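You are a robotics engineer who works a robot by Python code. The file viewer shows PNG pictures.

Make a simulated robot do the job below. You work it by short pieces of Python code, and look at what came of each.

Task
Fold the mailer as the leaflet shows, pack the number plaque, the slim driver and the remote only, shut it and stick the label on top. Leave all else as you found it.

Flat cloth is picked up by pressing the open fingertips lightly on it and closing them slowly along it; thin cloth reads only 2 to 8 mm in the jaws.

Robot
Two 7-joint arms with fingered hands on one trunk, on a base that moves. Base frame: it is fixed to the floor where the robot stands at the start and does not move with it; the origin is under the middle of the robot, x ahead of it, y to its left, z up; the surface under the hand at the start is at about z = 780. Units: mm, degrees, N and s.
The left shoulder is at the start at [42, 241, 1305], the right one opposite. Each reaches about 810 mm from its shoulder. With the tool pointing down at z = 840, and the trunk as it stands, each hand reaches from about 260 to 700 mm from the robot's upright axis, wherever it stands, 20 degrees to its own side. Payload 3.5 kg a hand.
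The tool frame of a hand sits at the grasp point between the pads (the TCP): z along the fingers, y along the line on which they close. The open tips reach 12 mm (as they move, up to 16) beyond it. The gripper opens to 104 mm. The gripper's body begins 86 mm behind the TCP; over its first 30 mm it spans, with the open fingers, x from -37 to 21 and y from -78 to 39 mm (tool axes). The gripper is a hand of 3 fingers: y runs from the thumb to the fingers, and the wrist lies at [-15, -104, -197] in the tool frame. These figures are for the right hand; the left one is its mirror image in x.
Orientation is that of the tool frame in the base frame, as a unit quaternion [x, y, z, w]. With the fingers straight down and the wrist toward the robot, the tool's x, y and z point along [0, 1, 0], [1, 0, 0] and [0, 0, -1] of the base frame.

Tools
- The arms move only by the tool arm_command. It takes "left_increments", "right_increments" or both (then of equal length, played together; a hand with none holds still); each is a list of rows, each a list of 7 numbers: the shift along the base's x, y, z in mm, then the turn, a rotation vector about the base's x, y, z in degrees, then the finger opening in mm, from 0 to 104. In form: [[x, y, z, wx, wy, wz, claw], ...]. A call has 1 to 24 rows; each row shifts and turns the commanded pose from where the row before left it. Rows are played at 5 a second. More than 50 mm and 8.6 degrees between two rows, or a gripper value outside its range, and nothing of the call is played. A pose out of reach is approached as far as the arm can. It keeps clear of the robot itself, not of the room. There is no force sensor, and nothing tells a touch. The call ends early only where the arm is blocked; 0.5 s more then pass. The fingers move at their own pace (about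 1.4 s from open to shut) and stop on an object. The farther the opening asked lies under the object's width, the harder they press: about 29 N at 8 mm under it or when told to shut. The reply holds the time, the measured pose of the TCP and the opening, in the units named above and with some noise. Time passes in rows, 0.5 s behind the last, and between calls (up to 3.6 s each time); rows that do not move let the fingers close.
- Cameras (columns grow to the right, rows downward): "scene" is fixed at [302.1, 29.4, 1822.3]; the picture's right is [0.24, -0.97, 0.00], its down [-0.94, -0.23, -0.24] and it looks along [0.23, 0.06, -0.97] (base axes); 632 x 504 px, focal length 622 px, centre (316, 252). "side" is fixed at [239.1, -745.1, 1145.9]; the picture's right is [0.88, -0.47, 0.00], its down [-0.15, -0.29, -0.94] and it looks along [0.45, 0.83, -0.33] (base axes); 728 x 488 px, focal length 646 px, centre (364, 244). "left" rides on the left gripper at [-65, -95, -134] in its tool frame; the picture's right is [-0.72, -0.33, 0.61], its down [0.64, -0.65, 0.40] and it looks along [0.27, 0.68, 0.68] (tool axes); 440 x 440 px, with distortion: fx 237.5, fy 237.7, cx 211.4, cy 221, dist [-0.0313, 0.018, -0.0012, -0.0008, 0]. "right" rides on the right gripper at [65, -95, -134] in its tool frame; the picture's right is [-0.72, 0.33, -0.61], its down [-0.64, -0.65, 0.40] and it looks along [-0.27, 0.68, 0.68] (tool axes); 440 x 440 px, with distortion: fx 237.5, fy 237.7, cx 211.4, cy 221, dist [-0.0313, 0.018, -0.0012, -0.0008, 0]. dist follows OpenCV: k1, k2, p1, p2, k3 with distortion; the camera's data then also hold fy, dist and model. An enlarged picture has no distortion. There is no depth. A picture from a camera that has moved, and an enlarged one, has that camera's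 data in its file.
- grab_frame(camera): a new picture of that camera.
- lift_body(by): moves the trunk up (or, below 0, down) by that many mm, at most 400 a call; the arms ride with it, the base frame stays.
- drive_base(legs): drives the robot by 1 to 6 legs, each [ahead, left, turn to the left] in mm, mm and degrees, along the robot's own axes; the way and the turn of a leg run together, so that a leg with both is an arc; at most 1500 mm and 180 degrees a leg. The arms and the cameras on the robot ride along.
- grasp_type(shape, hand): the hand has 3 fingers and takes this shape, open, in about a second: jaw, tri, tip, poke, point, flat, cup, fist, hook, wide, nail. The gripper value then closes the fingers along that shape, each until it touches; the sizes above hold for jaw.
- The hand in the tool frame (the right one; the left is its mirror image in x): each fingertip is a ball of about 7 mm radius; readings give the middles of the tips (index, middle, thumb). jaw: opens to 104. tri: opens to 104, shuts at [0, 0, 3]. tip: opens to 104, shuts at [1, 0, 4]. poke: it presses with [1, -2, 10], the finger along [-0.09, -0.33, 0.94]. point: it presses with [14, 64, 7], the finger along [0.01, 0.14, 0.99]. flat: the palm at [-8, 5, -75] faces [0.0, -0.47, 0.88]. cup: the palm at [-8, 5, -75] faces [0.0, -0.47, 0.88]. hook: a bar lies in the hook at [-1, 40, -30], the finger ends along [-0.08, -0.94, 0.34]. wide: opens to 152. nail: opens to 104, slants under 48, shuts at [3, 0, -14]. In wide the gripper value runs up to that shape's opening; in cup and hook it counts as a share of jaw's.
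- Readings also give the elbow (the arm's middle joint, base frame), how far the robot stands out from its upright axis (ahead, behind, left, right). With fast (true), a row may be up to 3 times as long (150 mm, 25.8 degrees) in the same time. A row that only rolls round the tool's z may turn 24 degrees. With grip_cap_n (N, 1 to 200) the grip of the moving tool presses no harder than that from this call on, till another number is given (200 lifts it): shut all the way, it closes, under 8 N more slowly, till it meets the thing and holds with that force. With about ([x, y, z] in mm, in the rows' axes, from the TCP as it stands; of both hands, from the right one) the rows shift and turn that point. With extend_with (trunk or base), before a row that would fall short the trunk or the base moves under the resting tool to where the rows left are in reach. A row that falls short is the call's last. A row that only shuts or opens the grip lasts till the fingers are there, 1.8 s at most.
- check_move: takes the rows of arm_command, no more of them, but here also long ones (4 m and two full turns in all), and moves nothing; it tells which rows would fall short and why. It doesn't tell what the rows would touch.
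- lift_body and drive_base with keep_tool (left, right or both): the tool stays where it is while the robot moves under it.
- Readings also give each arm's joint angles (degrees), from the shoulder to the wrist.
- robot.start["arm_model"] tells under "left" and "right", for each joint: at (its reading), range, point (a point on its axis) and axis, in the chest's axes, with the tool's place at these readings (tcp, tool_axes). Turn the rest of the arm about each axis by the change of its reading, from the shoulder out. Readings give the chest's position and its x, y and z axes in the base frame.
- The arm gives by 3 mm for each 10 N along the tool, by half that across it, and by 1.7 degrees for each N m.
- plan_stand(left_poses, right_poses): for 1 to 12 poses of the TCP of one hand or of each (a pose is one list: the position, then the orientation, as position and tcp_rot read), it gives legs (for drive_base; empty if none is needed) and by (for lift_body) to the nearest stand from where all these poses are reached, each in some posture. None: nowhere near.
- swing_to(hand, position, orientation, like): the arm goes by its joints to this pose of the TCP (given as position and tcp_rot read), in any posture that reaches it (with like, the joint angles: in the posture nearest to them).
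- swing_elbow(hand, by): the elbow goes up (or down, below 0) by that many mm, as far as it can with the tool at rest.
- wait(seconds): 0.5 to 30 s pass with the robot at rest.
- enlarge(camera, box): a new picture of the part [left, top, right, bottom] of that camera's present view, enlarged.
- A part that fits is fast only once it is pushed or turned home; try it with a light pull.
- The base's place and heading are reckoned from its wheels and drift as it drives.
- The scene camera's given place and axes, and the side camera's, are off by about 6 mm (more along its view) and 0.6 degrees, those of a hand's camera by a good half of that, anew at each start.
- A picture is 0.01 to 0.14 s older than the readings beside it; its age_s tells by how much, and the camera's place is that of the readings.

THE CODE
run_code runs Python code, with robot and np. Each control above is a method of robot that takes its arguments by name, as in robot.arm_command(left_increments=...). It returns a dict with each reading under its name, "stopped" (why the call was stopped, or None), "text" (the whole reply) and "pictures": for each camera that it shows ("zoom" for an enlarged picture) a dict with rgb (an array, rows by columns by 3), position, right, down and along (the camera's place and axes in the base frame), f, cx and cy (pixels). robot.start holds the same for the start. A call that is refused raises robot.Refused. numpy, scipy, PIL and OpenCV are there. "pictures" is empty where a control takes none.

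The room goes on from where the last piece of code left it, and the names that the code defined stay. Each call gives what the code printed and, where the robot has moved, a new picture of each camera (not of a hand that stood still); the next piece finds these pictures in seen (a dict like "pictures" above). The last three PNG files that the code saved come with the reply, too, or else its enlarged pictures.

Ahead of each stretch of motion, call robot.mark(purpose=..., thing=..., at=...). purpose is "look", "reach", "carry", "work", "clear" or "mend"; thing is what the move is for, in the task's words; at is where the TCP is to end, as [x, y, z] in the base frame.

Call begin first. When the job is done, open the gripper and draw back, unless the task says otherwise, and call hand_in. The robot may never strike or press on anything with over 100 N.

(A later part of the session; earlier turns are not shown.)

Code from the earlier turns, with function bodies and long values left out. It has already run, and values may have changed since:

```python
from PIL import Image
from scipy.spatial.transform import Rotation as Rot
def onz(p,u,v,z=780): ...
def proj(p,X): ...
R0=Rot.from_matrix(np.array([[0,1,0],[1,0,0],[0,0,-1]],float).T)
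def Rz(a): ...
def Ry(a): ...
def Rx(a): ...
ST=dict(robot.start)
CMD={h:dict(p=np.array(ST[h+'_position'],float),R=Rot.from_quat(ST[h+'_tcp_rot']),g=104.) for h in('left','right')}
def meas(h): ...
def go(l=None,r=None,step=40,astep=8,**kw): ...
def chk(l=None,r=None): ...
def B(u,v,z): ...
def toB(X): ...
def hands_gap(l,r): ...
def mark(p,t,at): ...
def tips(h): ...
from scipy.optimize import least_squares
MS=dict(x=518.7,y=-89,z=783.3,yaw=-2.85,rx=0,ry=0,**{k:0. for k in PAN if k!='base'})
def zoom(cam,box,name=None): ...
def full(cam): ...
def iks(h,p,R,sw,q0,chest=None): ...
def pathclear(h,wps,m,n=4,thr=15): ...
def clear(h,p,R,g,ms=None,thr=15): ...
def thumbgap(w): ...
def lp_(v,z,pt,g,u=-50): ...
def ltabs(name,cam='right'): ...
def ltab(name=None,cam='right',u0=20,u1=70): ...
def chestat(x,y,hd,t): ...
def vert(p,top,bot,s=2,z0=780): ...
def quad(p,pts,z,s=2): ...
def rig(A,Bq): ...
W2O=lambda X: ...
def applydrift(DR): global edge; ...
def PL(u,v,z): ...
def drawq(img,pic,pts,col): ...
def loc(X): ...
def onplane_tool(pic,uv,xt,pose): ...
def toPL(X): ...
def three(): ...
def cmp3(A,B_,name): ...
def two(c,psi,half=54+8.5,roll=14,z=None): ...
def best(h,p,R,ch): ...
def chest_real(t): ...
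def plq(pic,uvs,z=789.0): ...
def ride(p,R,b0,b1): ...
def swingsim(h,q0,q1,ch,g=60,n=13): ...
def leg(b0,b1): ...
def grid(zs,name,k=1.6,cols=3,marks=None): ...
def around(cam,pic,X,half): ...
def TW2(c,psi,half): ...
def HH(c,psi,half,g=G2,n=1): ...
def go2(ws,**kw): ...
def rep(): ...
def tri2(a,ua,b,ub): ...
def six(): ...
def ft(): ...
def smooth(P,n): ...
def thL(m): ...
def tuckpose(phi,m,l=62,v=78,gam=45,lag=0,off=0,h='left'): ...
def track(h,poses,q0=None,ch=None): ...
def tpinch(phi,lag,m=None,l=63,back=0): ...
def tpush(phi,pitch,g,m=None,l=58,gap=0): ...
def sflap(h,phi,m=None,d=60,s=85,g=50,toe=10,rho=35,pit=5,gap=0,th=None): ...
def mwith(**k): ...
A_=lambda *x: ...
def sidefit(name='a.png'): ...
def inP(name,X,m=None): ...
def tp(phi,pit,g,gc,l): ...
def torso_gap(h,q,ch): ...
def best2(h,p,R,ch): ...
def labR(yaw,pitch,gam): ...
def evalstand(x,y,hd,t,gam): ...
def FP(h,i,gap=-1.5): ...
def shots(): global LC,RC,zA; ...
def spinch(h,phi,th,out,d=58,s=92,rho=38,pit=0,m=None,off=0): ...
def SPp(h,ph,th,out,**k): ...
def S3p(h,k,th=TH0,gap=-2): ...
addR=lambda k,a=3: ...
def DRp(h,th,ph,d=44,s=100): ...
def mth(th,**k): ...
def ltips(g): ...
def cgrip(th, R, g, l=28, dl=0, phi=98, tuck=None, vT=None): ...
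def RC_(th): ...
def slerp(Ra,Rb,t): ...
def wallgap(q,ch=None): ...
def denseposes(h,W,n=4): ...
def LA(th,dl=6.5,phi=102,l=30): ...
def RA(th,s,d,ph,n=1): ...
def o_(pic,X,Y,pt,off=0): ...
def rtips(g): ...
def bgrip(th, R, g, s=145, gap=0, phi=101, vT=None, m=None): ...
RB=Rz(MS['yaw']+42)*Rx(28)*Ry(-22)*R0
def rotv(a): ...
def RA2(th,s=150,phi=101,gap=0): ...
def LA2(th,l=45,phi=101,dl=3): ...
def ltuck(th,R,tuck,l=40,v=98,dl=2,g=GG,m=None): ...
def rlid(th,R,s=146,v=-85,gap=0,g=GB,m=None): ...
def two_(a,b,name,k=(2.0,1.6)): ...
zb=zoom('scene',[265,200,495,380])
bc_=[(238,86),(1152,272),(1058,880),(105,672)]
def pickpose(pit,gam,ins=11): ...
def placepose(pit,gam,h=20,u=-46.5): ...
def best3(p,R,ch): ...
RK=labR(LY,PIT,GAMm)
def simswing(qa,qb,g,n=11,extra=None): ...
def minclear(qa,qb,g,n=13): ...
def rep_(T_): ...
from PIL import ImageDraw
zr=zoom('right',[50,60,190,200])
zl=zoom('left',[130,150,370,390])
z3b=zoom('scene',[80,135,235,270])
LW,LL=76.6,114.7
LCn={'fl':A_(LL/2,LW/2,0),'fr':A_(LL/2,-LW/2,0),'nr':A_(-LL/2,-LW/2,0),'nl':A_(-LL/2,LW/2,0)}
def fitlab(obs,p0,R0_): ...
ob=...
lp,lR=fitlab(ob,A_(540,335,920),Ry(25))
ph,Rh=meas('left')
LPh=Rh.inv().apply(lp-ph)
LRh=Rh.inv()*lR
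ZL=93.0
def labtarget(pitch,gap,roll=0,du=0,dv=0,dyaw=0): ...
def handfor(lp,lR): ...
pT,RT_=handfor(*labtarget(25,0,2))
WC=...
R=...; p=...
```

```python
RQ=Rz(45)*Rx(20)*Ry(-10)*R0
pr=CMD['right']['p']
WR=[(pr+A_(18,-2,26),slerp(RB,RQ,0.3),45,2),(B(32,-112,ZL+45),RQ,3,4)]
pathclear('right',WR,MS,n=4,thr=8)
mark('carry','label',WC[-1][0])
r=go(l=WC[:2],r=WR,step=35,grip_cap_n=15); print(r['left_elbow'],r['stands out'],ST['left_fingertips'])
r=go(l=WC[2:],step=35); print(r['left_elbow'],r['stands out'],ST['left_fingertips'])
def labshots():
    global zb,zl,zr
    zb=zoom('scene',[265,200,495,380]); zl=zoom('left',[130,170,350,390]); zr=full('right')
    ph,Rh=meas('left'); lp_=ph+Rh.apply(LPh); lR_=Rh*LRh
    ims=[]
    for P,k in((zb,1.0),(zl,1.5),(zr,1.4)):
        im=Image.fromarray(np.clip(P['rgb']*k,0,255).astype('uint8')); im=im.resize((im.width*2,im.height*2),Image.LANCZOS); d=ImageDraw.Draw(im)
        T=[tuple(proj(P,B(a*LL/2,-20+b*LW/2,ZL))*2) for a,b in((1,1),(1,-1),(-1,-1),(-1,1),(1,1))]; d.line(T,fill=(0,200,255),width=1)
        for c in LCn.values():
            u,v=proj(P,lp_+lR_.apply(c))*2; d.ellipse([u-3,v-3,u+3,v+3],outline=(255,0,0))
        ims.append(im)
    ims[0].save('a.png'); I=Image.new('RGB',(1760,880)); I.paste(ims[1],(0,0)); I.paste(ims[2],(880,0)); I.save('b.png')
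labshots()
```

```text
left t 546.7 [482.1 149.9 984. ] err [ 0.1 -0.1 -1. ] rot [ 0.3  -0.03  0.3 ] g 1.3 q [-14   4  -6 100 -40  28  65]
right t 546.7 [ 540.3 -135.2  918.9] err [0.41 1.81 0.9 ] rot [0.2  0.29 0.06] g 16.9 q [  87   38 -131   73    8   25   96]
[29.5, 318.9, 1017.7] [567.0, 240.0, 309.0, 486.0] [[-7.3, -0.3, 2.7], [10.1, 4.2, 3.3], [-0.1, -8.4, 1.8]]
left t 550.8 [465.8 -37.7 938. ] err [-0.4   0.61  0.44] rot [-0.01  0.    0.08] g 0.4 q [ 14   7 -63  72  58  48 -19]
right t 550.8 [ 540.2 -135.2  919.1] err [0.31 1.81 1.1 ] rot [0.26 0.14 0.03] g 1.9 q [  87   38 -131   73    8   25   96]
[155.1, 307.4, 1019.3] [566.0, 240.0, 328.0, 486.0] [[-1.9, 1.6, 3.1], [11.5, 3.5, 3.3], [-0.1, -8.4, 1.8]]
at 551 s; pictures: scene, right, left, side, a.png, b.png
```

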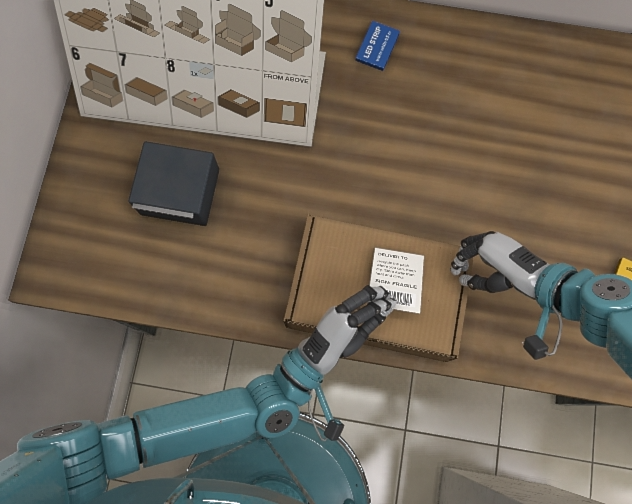

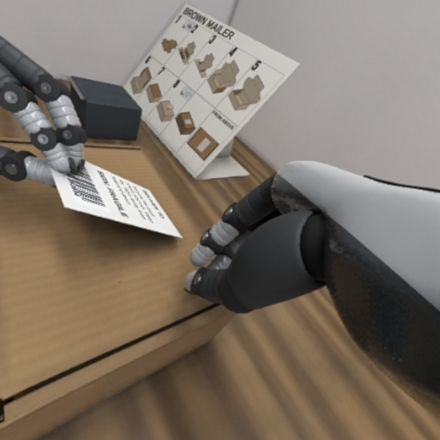

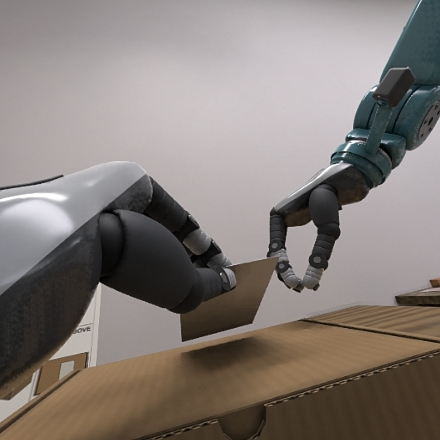

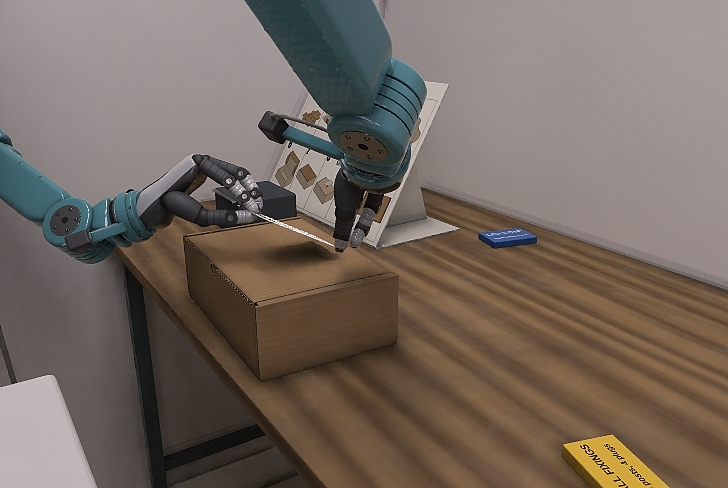

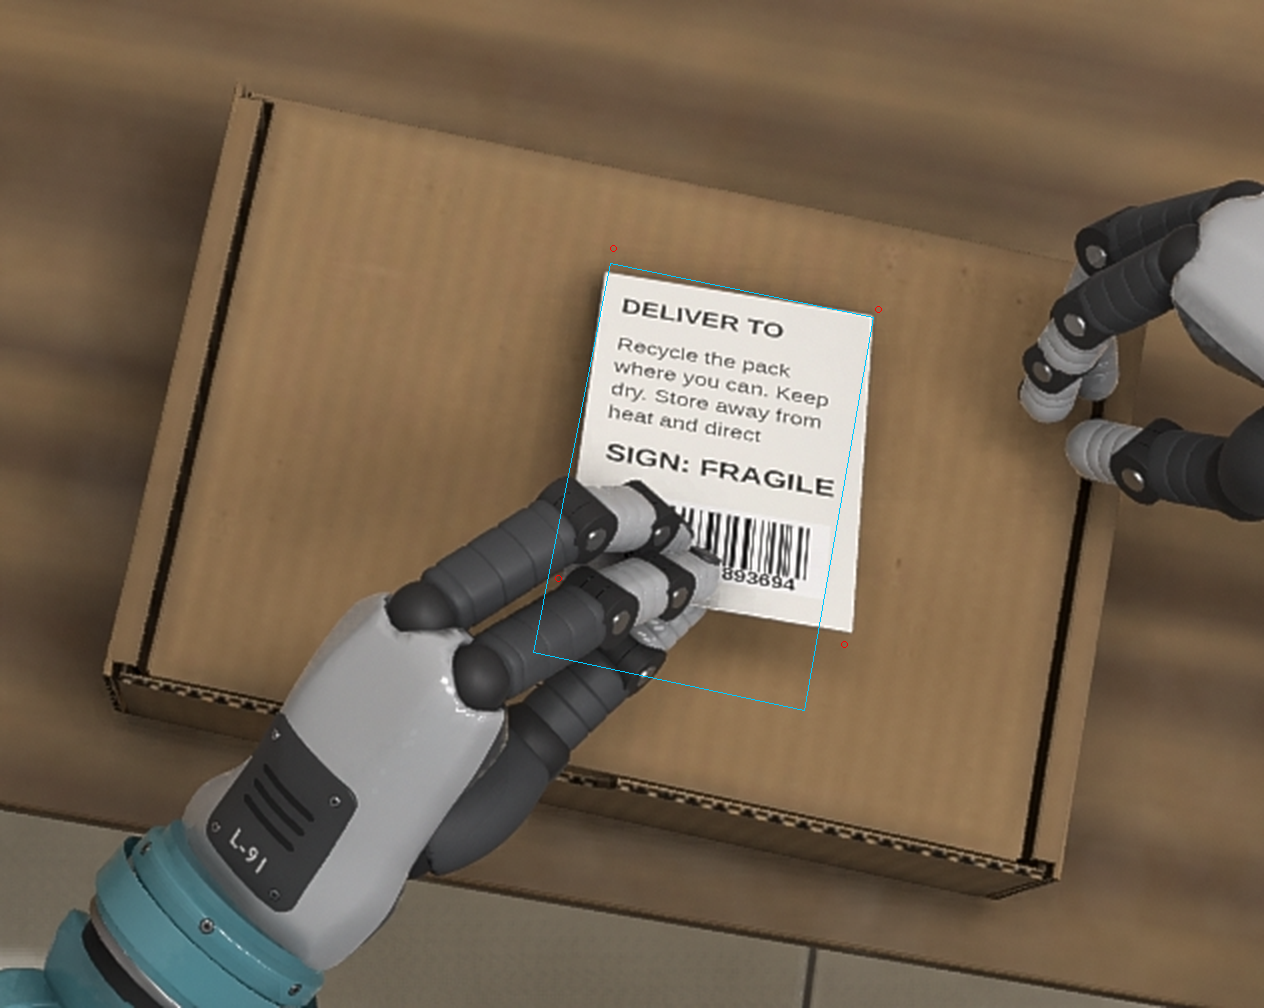

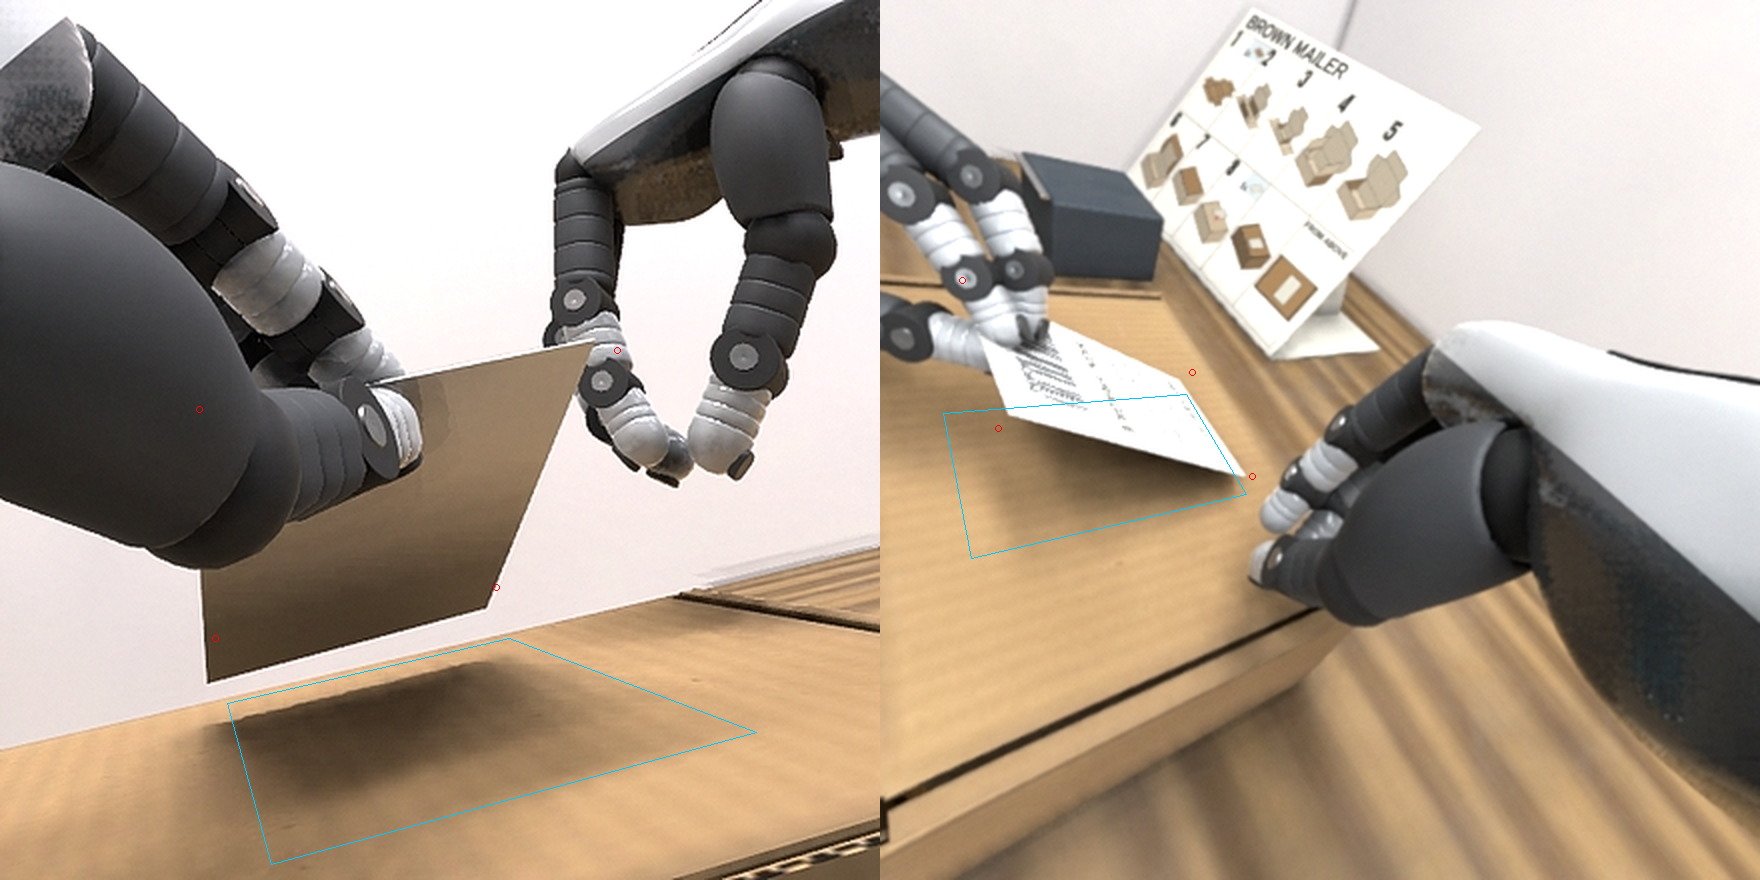

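```python
H2=lambda x,y,o=0:((x-o)/2,y/2)
ob=[(zb,H2(607,272),'fl'),(zb,H2(873,317),'fr'),(zb,H2(853,631),'nr'),(zl,H2(598,341),'nr'),(zl,H2(487,607),'fr'),(zl,H2(208,684),'fl'),(zr,H2(1008,415,880),'nr'),(zr,H2(1245,476,880),'fr'),(zr,H2(1183,380,880),'fl')]
ph,Rh=meas('left'); lp,lR=fitlab(ob,ph+Rh.apply(LPh),Rh*LRh)
print((Rz(-MS['yaw'])*lR).as_euler('ZYX',degrees=True),{k:np.round(toB(lp+lR.apply(c)),1) for k,c in LCn.items()})
print([np.round(lR.inv().apply(t-lp),1) for t in tips('left')])
for k,a,b in(('fl',(607,272),(1183,380)),('fr',(873,317),(1245,476)),('nr',(853,631),(1008,415)),('boxBL',(238,86),(1163,285))):
    X,e,_=tri2(zb,H2(*a),zr,H2(*b,880)); print(k,'scene/right',np.round(toB(X),1),e)
for k,a,b in(('fl',(607,272),(208,684)),('fr',(873,317),(487,607)),('nr',(853,631),(598,341)),('lidBR',(1110,276),(680,595))):
    X,e,_=tri2(zb,H2(*a),zl,H2(*b)); print(k,'scene/left',np.round(toB(X),1),e)
print([np.round(toB(onz(zb,u/2,v/2,873)),1) for u,v in bc_])
```

```text
res [2.5 2.  2.  1.2 1.7 1.9 0.9 1.3 1.9]
[ 0.96 29.15 -1.77] {'fl': array([ 53.2,  21.4, 100.2]), 'fr': array([ 55.7, -55.1, 102.3]), 'nr': array([-44.5, -56.8, 158.1]), 'nl': array([-46.9,  19.7, 156.1])}
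[array([-50.5,   4.7,   6.4]), array([-41.1,  14.3,   7.7]), array([-50.3,   6.3,  -3.7])]
fl scene/right [ 52.3  19.  103.7] 1.2
fr scene/right [ 53.6 -56.3 105.8] 0.7
nr scene/right [-44.9 -58.4 160.5] 0.7
boxBL scene/right [ 85.7 133.4  97.8] 0.4
fl scene/left [52.9 20.8 99.4] 3.6
fr scene/left [ 55.5 -55.3 102. ] 3.4
nr scene/left [-43.5 -57.7 157.6] 2.5
lidBR scene/left [  84.7 -123.6   88.8] 0.5
[array([ 86.9, 133.8,  93. ]), array([  87.3, -134.1,   93. ]), array([ -88.8, -134.5,   93. ]), array([-87.5, 134.1,  93. ])]
at 551 s; pictures: none, as the robot has not moved
```

```python
LPh=Rh.inv().apply(lp-ph); LRh=Rh.inv()*lR
bb=Rz(MS['yaw']).apply
far0=lp+lR.apply([LL/2,0,0]); dR=Rz(MS['yaw'])*Rz(-1.0)*Ry(29)*Rx(1.8)*Ry(-29)*Rz(-MS['yaw'])
pc_,Rc_=CMD['left']['p'],CMD['left']['R']
p1=far0+dR.apply(pc_-far0)+bb([3.2,-2.1,0]); R1=dR*Rc_
def arcp(p): return p1+bb([-107*(np.cos(np.radians(p))-np.cos(np.radians(29.1))),0,-9.5+107*(np.sin(np.radians(p))-np.sin(np.radians(29.1)))])
WD=[(p1+A_(0,0,-4),R1,0),(arcp(29.1),R1,0),(arcp(25),R1,0),(arcp(21),R1,0),(arcp(17),R1,0),(arcp(13),R1,0)]
print([np.round(w[0],1) for w in WD]); print(clear('left',*WD[-1][:2],8,MS,14))
mark('carry','label',WD[-1][0])
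r=go(l=WD); print(ST['left_fingertips'],[np.round(toB(t),1) for t in tips('left')])
labshots()
```

```text
[array([469.6, -38.8, 933.7]), array([469.6, -38.8, 928.2]), array([466.1, -38.9, 921.4]), array([463.2, -39. , 914.5]), array([460.8, -39.1, 907.5]), array([458.9, -39.2, 900.3])]
lid/t1-7 front/t1-8 tuck/t1-9 lid/t3-9 lid/t2-10 tuck/t2+13 front/t2-13
left t 552.4 [458.8 -38.2 899.8] err [-0.07  1.   -0.46] rot [0.16 0.08 0.11] g 0.6 q [ 16   6 -69  61  56  54 -13]
right t 552.4 [ 540.2 -135.3  919. ] err [0.31 1.71 1.  ] rot [0.26 0.14 0.03] g 1.9 q [  87   38 -131   73    8   25   96]
[[-8.8, -2.3, 1.9], [10.9, 5.9, 4.5], [1.5, -9.3, 1.7]] [array([-50.6, -18.2, 120.5]), array([-33.4,  -5.3, 119.4]), array([-48.2, -11. , 110.6])]
at 552 s; pictures: scene, left, side, a.png, b.png
```

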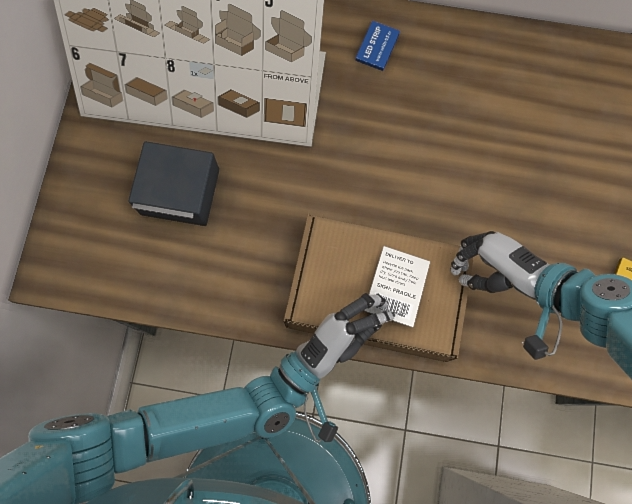

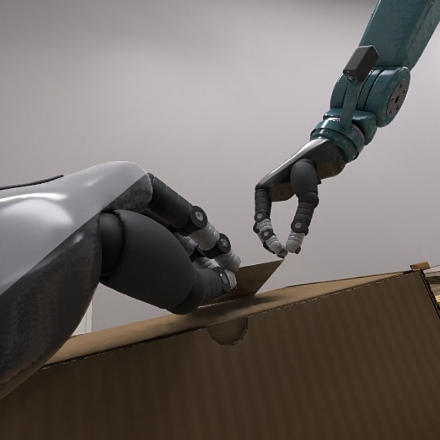

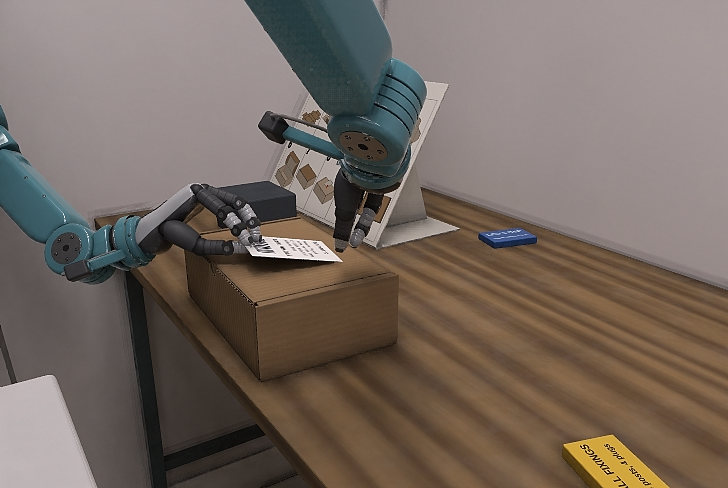

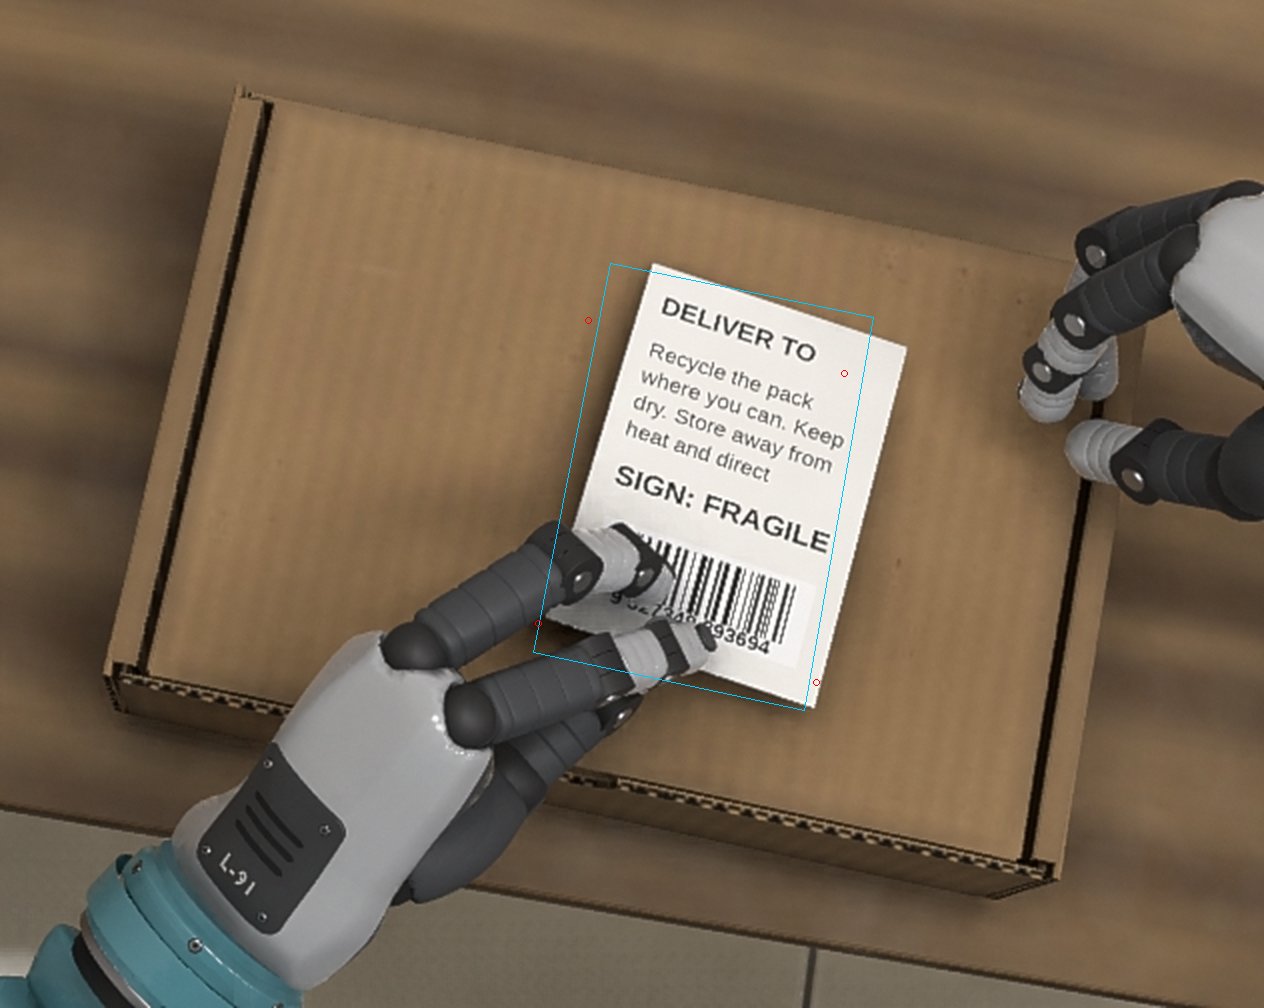

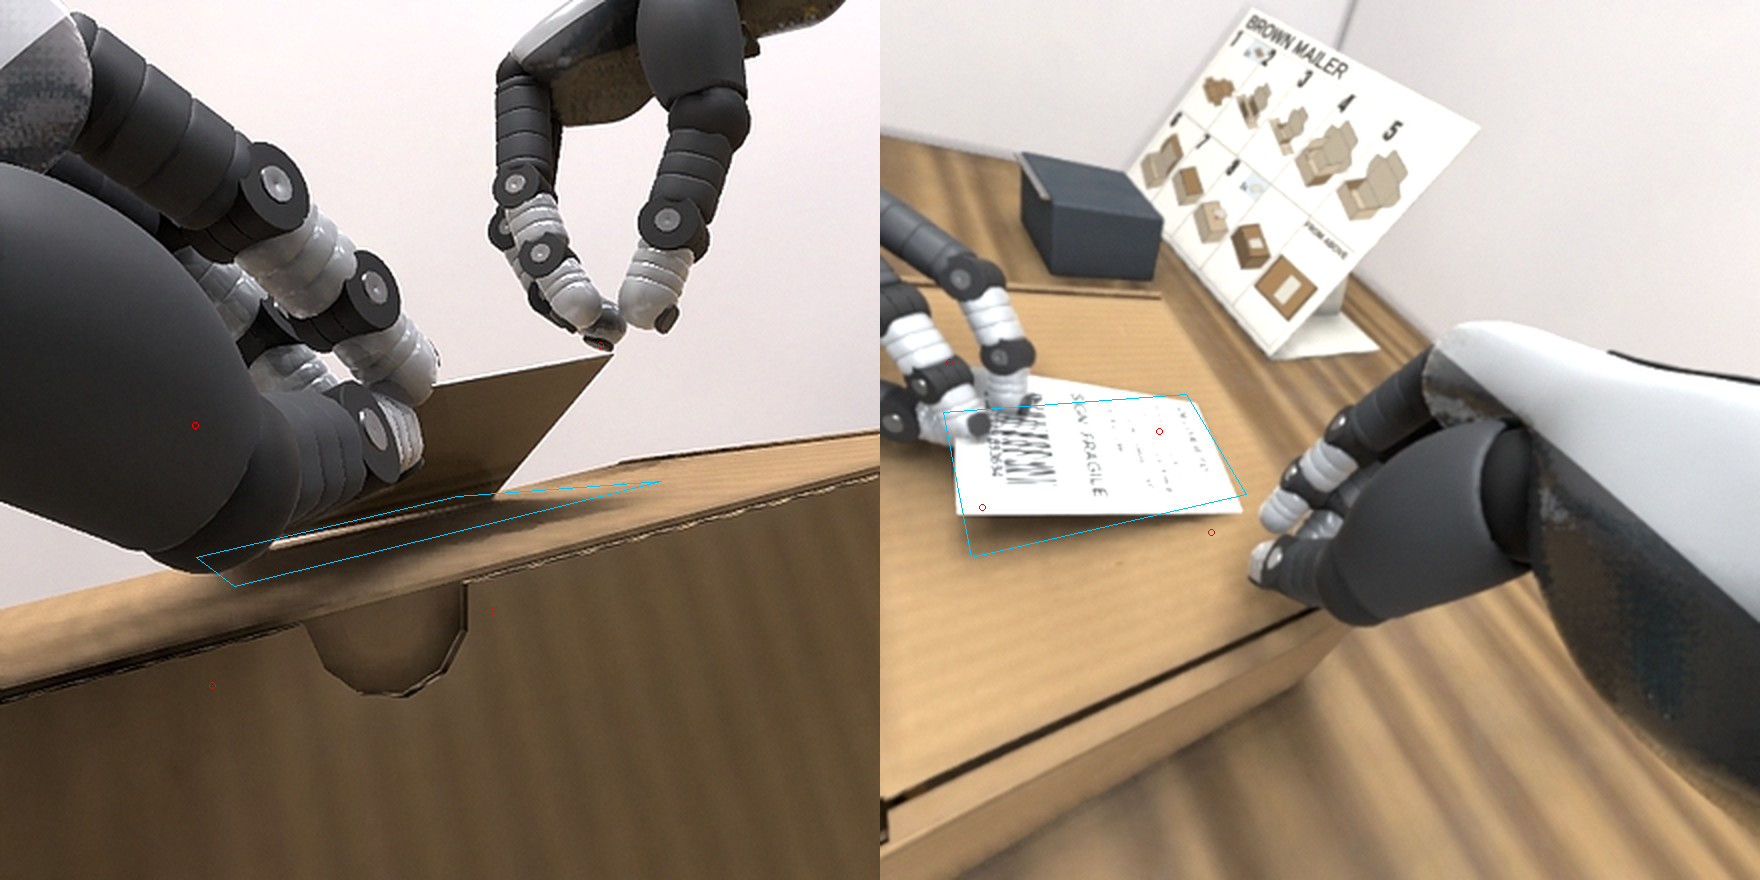

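```python
ob=[(zb,H2(653,263),'fl'),(zb,H2(907,347),'fr'),(zb,H2(815,708),'nr'),(zb,H2(547,617),'nl'),(zl,H2(612,354),'nr'),(zl,H2(496,495),'fr'),(zr,H2(957,513,880),'nr'),(zr,H2(1243,513,880),'fr'),(zr,H2(1197,401,880),'fl')]
ph,Rh=meas('left'); lp,lR=fitlab(ob,B(0,-25,105),Ry(12))
print((Rz(-MS['yaw'])*lR).as_euler('ZYX',degrees=True),{k:np.round(toB(lp+lR.apply(c)),1) for k,c in LCn.items()})
print([np.round(lR.inv().apply(t-lp),1) for t in tips('left')])
print([np.round(toB(onz(zb,*H2(*uv),873)),1) for uv in((653,263),(907,347))],[np.round(toB(onz(zb,*H2(*uv),897)),1) for uv in((547,617),(815,708))])
```

```text
res [1.6 1.3 0.9 1.  2.4 0.6 0.8 0.7 1.3]
[-5.67 13.02  3.49] {'fl': array([59.9,  8. , 96. ]), 'fr': array([ 51.3, -68. ,  91.4]), 'nr': array([-60. , -57. , 117.2]), 'nl': array([-51.3,  19. , 121.8])}
[array([-52.8,   1.4,   2. ]), array([-37.1,  16. ,   3.6]), array([-48.9,   8.2,  -7.7])]
[array([60. ,  6.3, 93. ]), array([ 50.8, -69.1,  93. ])] [array([-50.6,  17.8, 117. ]), array([-59.8, -57.9, 117. ])]
at 552 s; pictures: none, as the robot has not moved
```

```python
piv_=B(-55,-20,117); pc_,Rc_=CMD['left']['p'],CMD['left']['R']
def turn(a,sh=(0,0,0)): return (piv_+Rz(a).apply(pc_-piv_)+bb(sh),Rz(a)*Rc_,0)
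Wt=[turn(2.3,(0.3,0,0)),turn(4.6,(0.6,0,0)),turn(6.9,(1,0,0))]
mark('carry','label',Wt[-1][0])
r=go(l=Wt); print(ST['left_fingertips'],[np.round(toB(t),1) for t in tips('left')],r['left_elbow'])
labshots()
```

```text
left t 554.0 [459.1 -37.3 900.7] err [0.37 0.83 0.44] rot [ 0.03 -0.01 -0.16] g 0.3 q [ 14   2 -65  60  57  57 -18]
right t 554.0 [ 540.3 -135.2  919. ] err [0.41 1.81 1.  ] rot [0.26 0.14 0.03] g 1.9 q [  87   38 -131   73    8   25   96]
[[-6.0, -1.2, 1.9], [11.4, 4.0, 3.2], [-0.3, -10.4, 1.7]] [array([-47.4, -15.5, 121.3]), array([-35.4,  -2.1, 118.9]), array([-49.2, -12. , 111.2])] [154.0, 281.4, 1020.0]
at 554 s; pictures: scene, left, side, a.png, b.png
```

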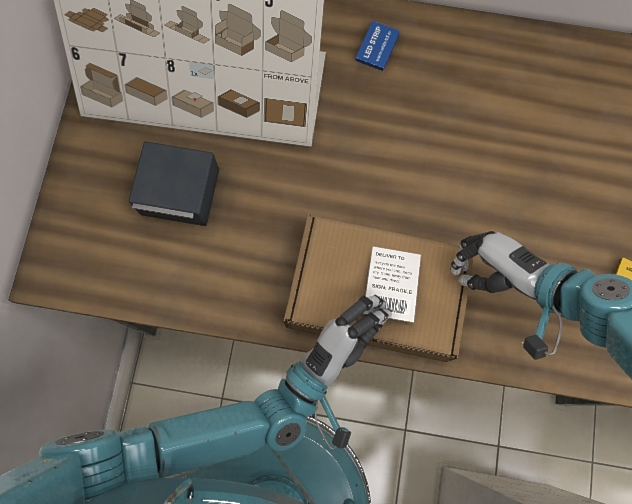

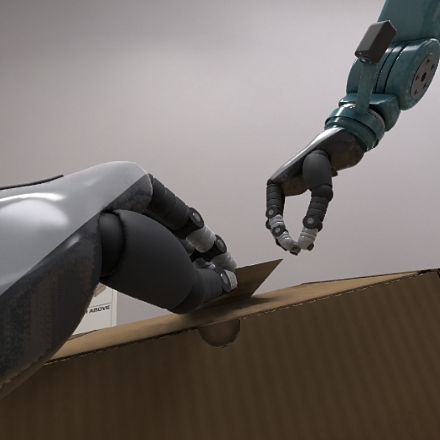

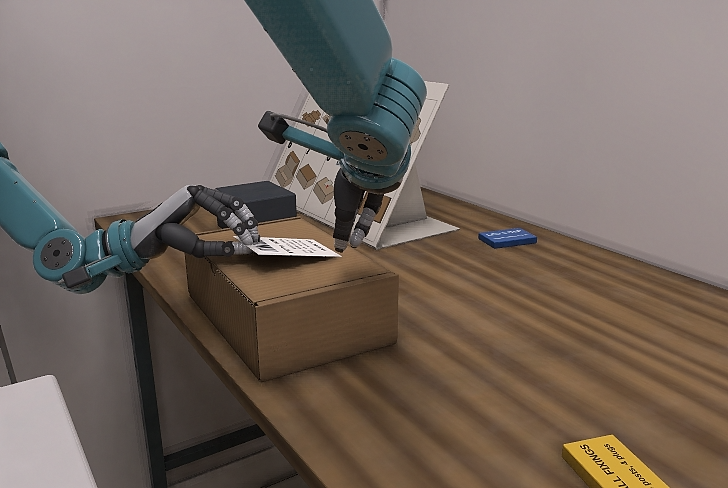

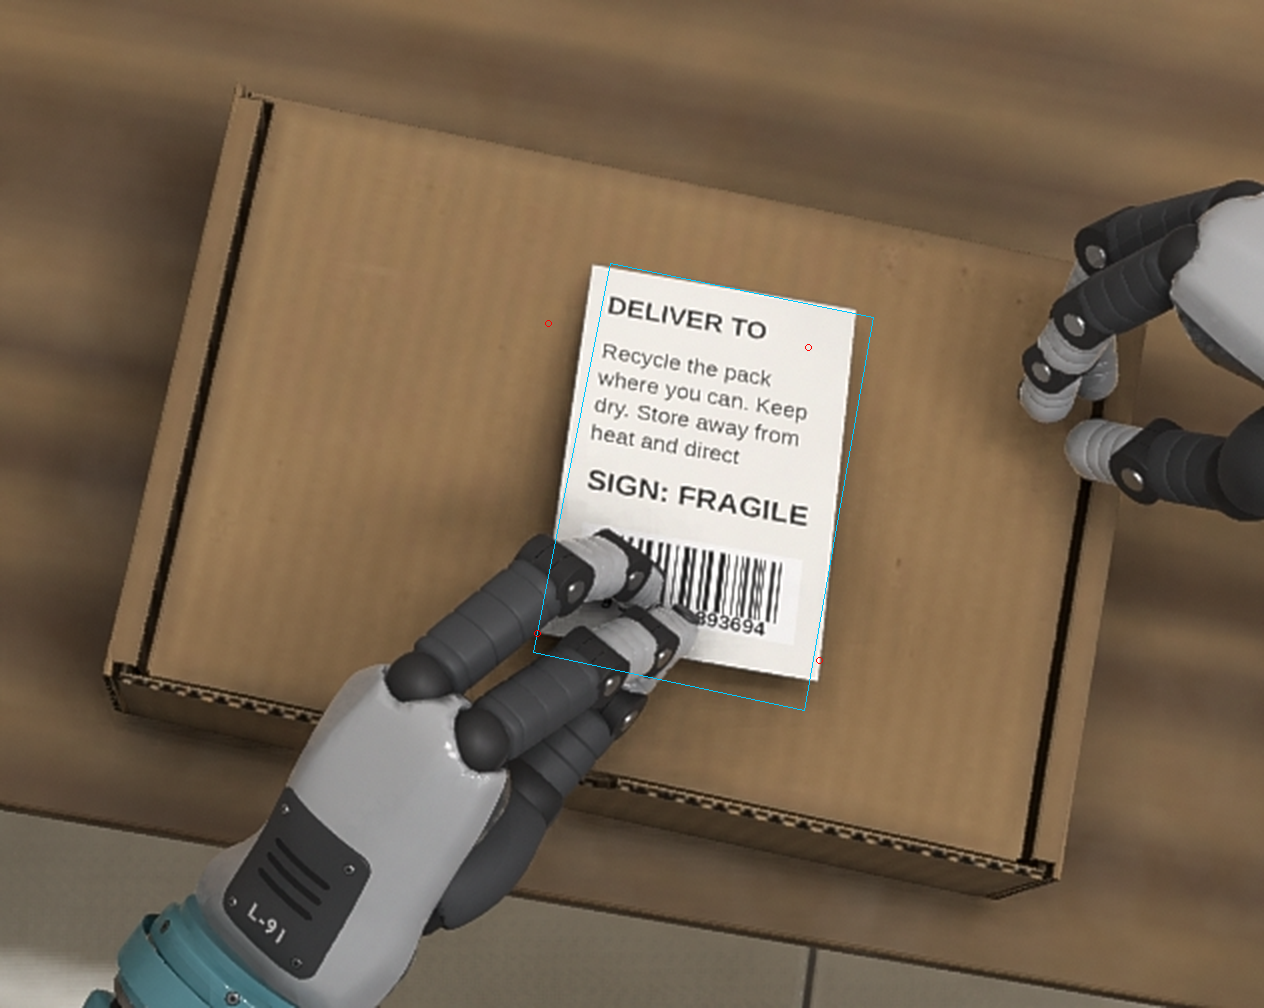

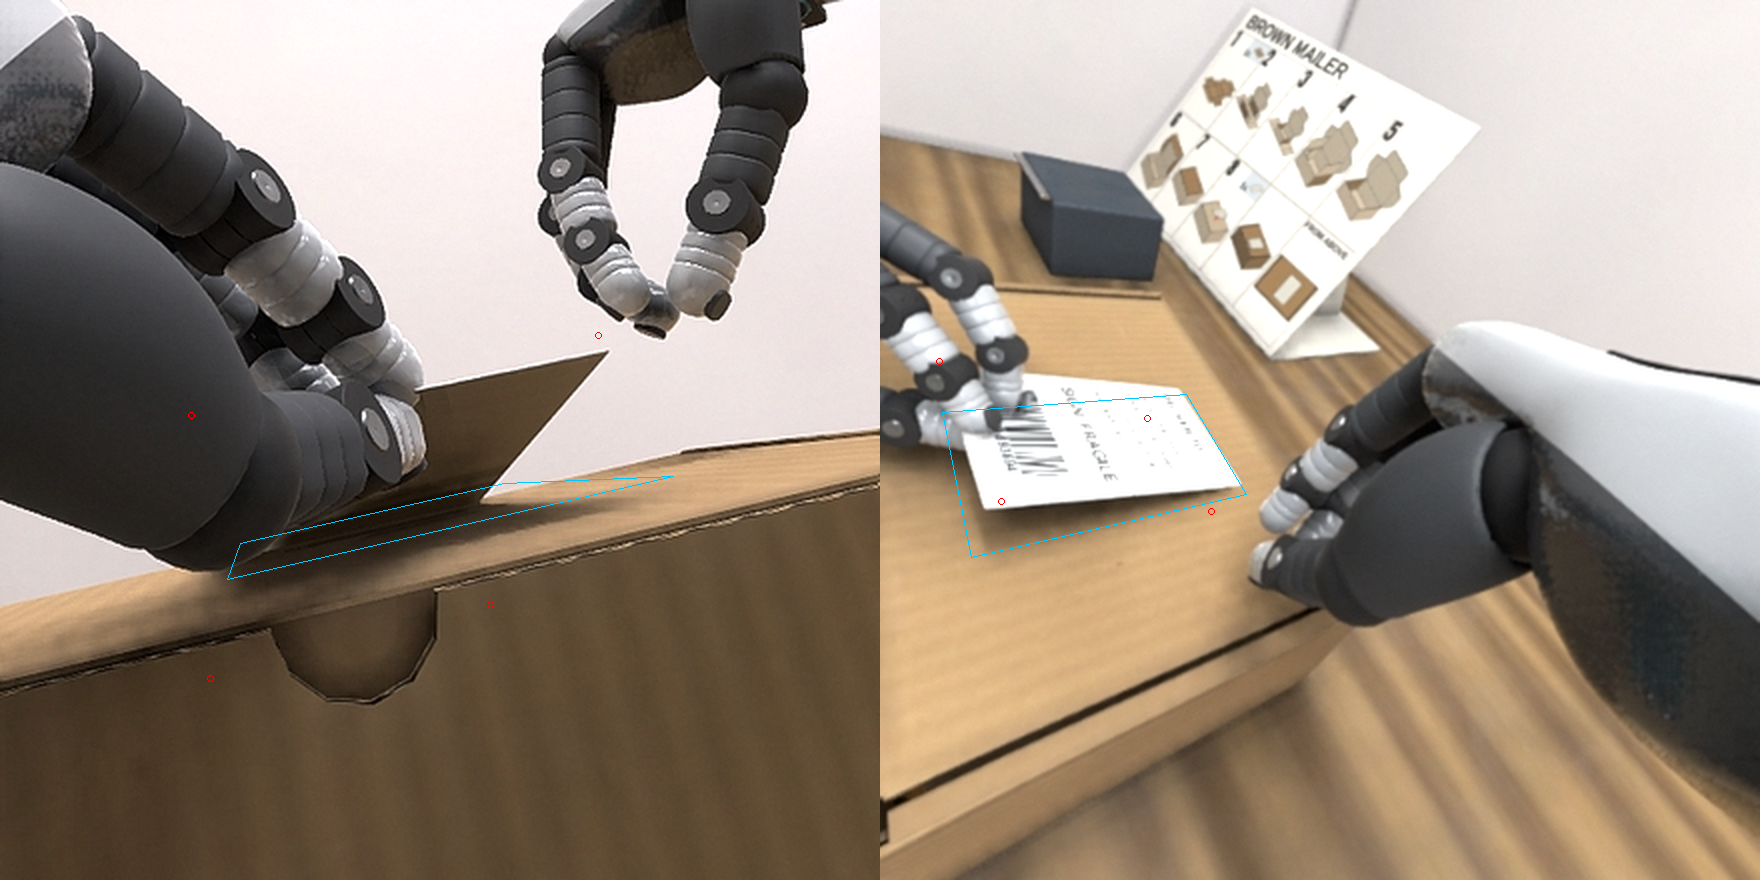

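```python
F_=[toB(onz(zb,*H2(*uv),873.5)) for uv in((593,265),(856,310))]; N_=toB(onz(zb,*H2(818,681),897)); print(np.round(F_,1),np.round(N_,1),np.degrees(np.arctan2(F_[1][0]-F_[0][0],F_[0][1]-F_[1][1])))
pc_,Rc_=CMD['left']['p'],CMD['left']['R']
Wt=[turn(-0.9,(0,-1,0)),turn(-1.7,(-0.3,-1.7,0))]
TRq=RQ.apply(np.array(ST['right_fingertips'])); j=int(np.argmin(TRq[:,2])); print(np.round(bb(np.eye(3)).dot((TRq-TRq[j]).T).T,1),j)
def rpress(u,v,z,R=None,g=3):
    R=R or RQ; T=R.apply(np.array(ST['right_fingertips'])); j=int(np.argmin(T[:,2])); return (B(u,v,z)-T[j],R,g)
WR=[rpress(42,-60,128),rpress(47,-26,112)]
print(hands_gap(Wt[-1],WR[-1]))
mark('reach','label',WR[-1][0])
r=go(l=Wt,r=WR,step=30); print(ST['left_fingertips'],[np.round(toB(t),1) for t in tips('right')])
labshots()
```

```text
[[ 55.7  23.   93.5]
 [ 58.3 -52.9  93.5]] [-52.4 -57.5 117. ] 2.0203197314695323
[[ -9.9  11.2   5. ]
 [  0.    0.    0. ]
 [-20.7  -4.2   1.7]] 1
(52, 3, 6)
left t 555.2 [459.1 -39.5 900.6] err [0.32 0.61 0.34] rot [-0.   -0.11  0.25] g 0.3 q [ 14   2 -66  60  57  56 -17]
right t 555.2 [538.3 -50.6 897.5] err [-1.3  -0.82 -0.44] rot [0.2  0.29 0.06] g 1.9 q [  83   29 -128   73   10   15   97]
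[[-7.9, -2.6, 2.0], [11.4, 4.0, 3.2], [0.8, -9.1, 3.2]] [array([ 35.8, -15.6, 116.5]), array([ 45.6, -26.7, 111.5]), array([ 24.9, -30.9, 113.3])]
at 555 s; pictures: scene, right, side, a.png, b.png
```

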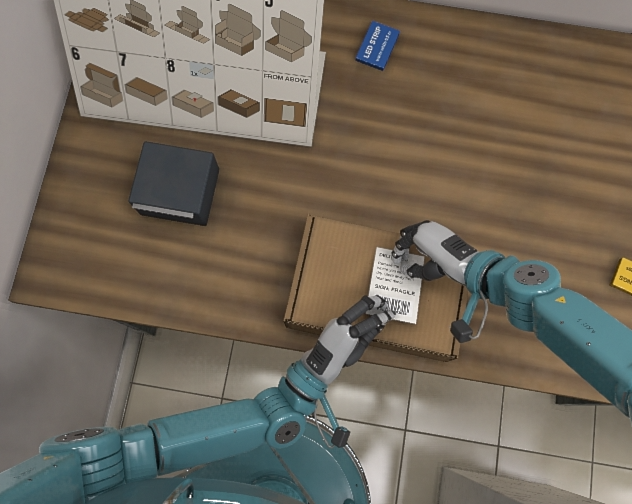

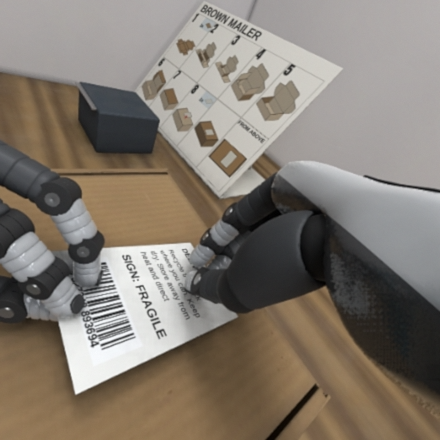

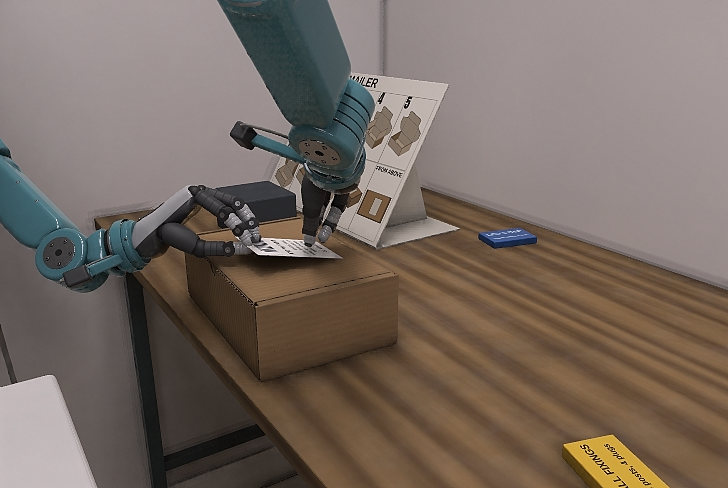

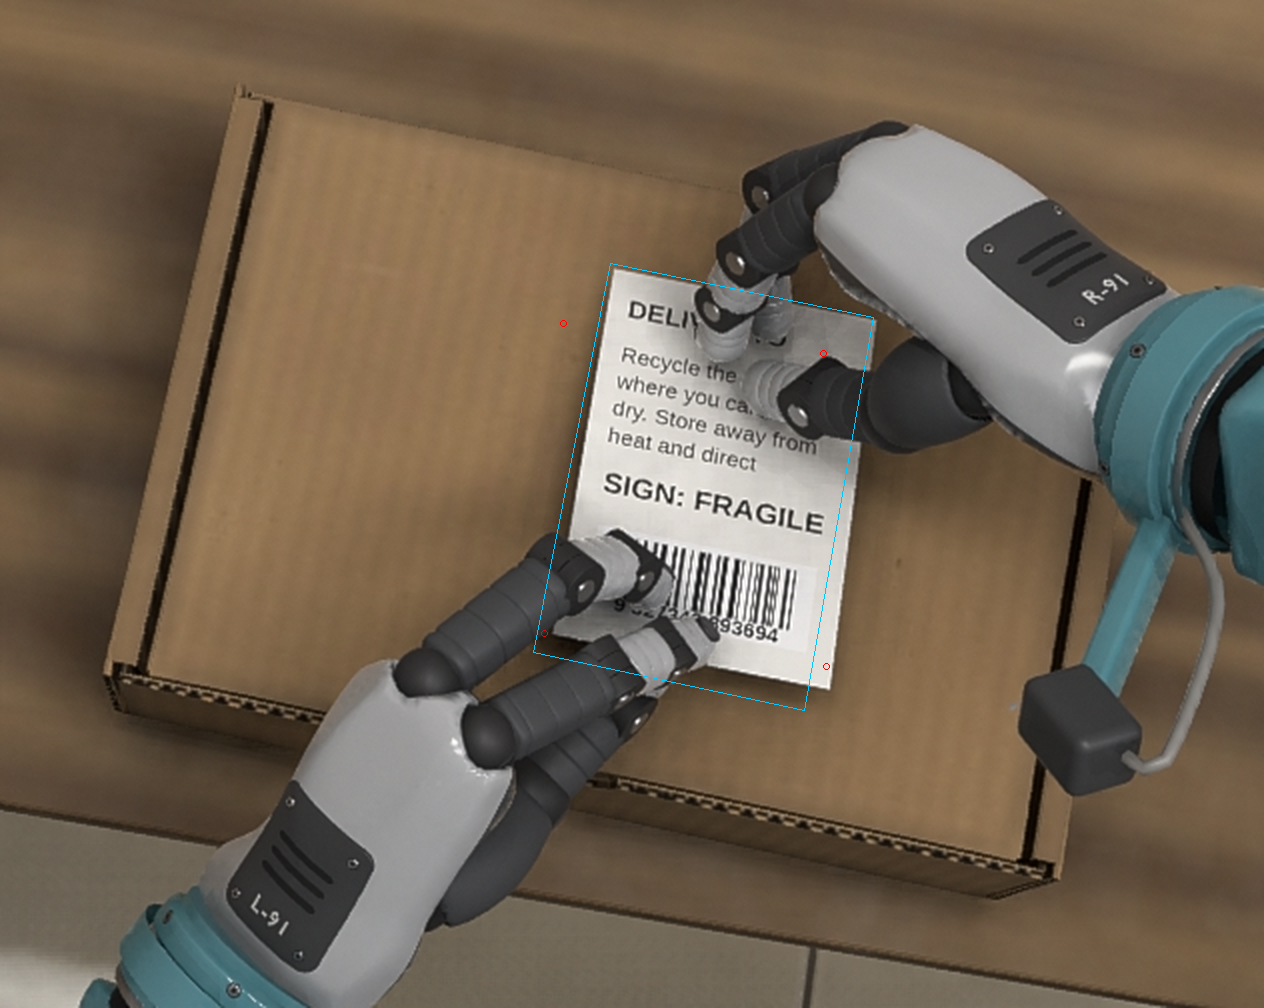

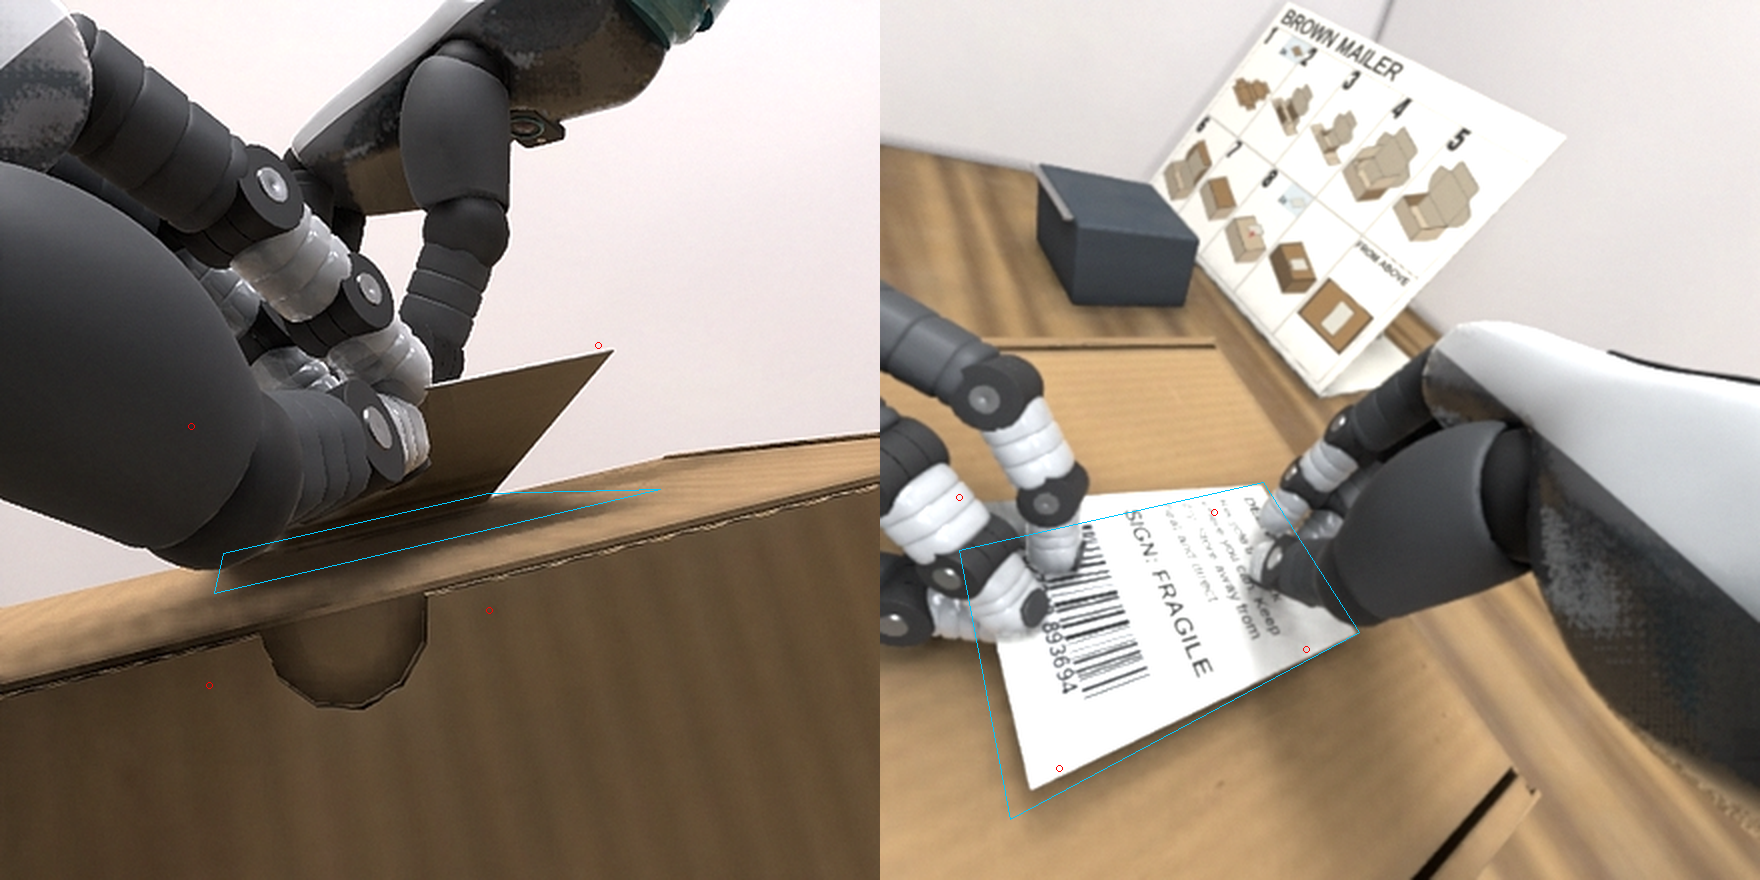

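```python
RQ2=rotv(-12)*RQ
T=RQ2.apply(np.array(ST['right_fingertips'])); print(np.round(Rz(-MS['yaw']).apply(T-T[1]),1))
WR=[rpress(48,-24,105,slerp(RQ,RQ2,0.65)),rpress(48,-23,101.5,RQ2),rpress(48,-23,99.8,RQ2)]
print(track('right',[w[:2] for w in WR])[-1])
mark('work','label',WR[-1][0])
r=go(r=WR); print(ST['left_fingertips'],[np.round(toB(t),1) for t in tips('right')])
labshots()
```

```text
[[ -8.6  11.2   6.9]
 [  0.    0.    0. ]
 [-19.9  -4.2   6. ]]
([85, 19, -139, 59, 13, 29, 111], np.float64(0.0), 0, 8)
left t 556.2 [459.1 -39.4 900.3] err [0.32 0.71 0.04] rot [ 0.08 -0.16  0.12] g 0.0 q [ 14   2 -66  60  57  56 -17]
right t 556.2 [543.5 -45.8 890.7] err [1.51 0.89 2.55] rot [ 0.3  -0.01  0.05] g 2.3 q [  84   20 -136   59    8   29  114]
[[-7.2, -2.1, 2.2], [11.4, 4.0, 3.2], [0.8, -9.1, 3.2]] [array([ 40.9, -11. , 109.3]), array([ 49.5, -22.1, 102.3]), array([ 30.1, -25.4, 108.1])]
at 556 s; pictures: scene, right, side, a.png, b.png
```

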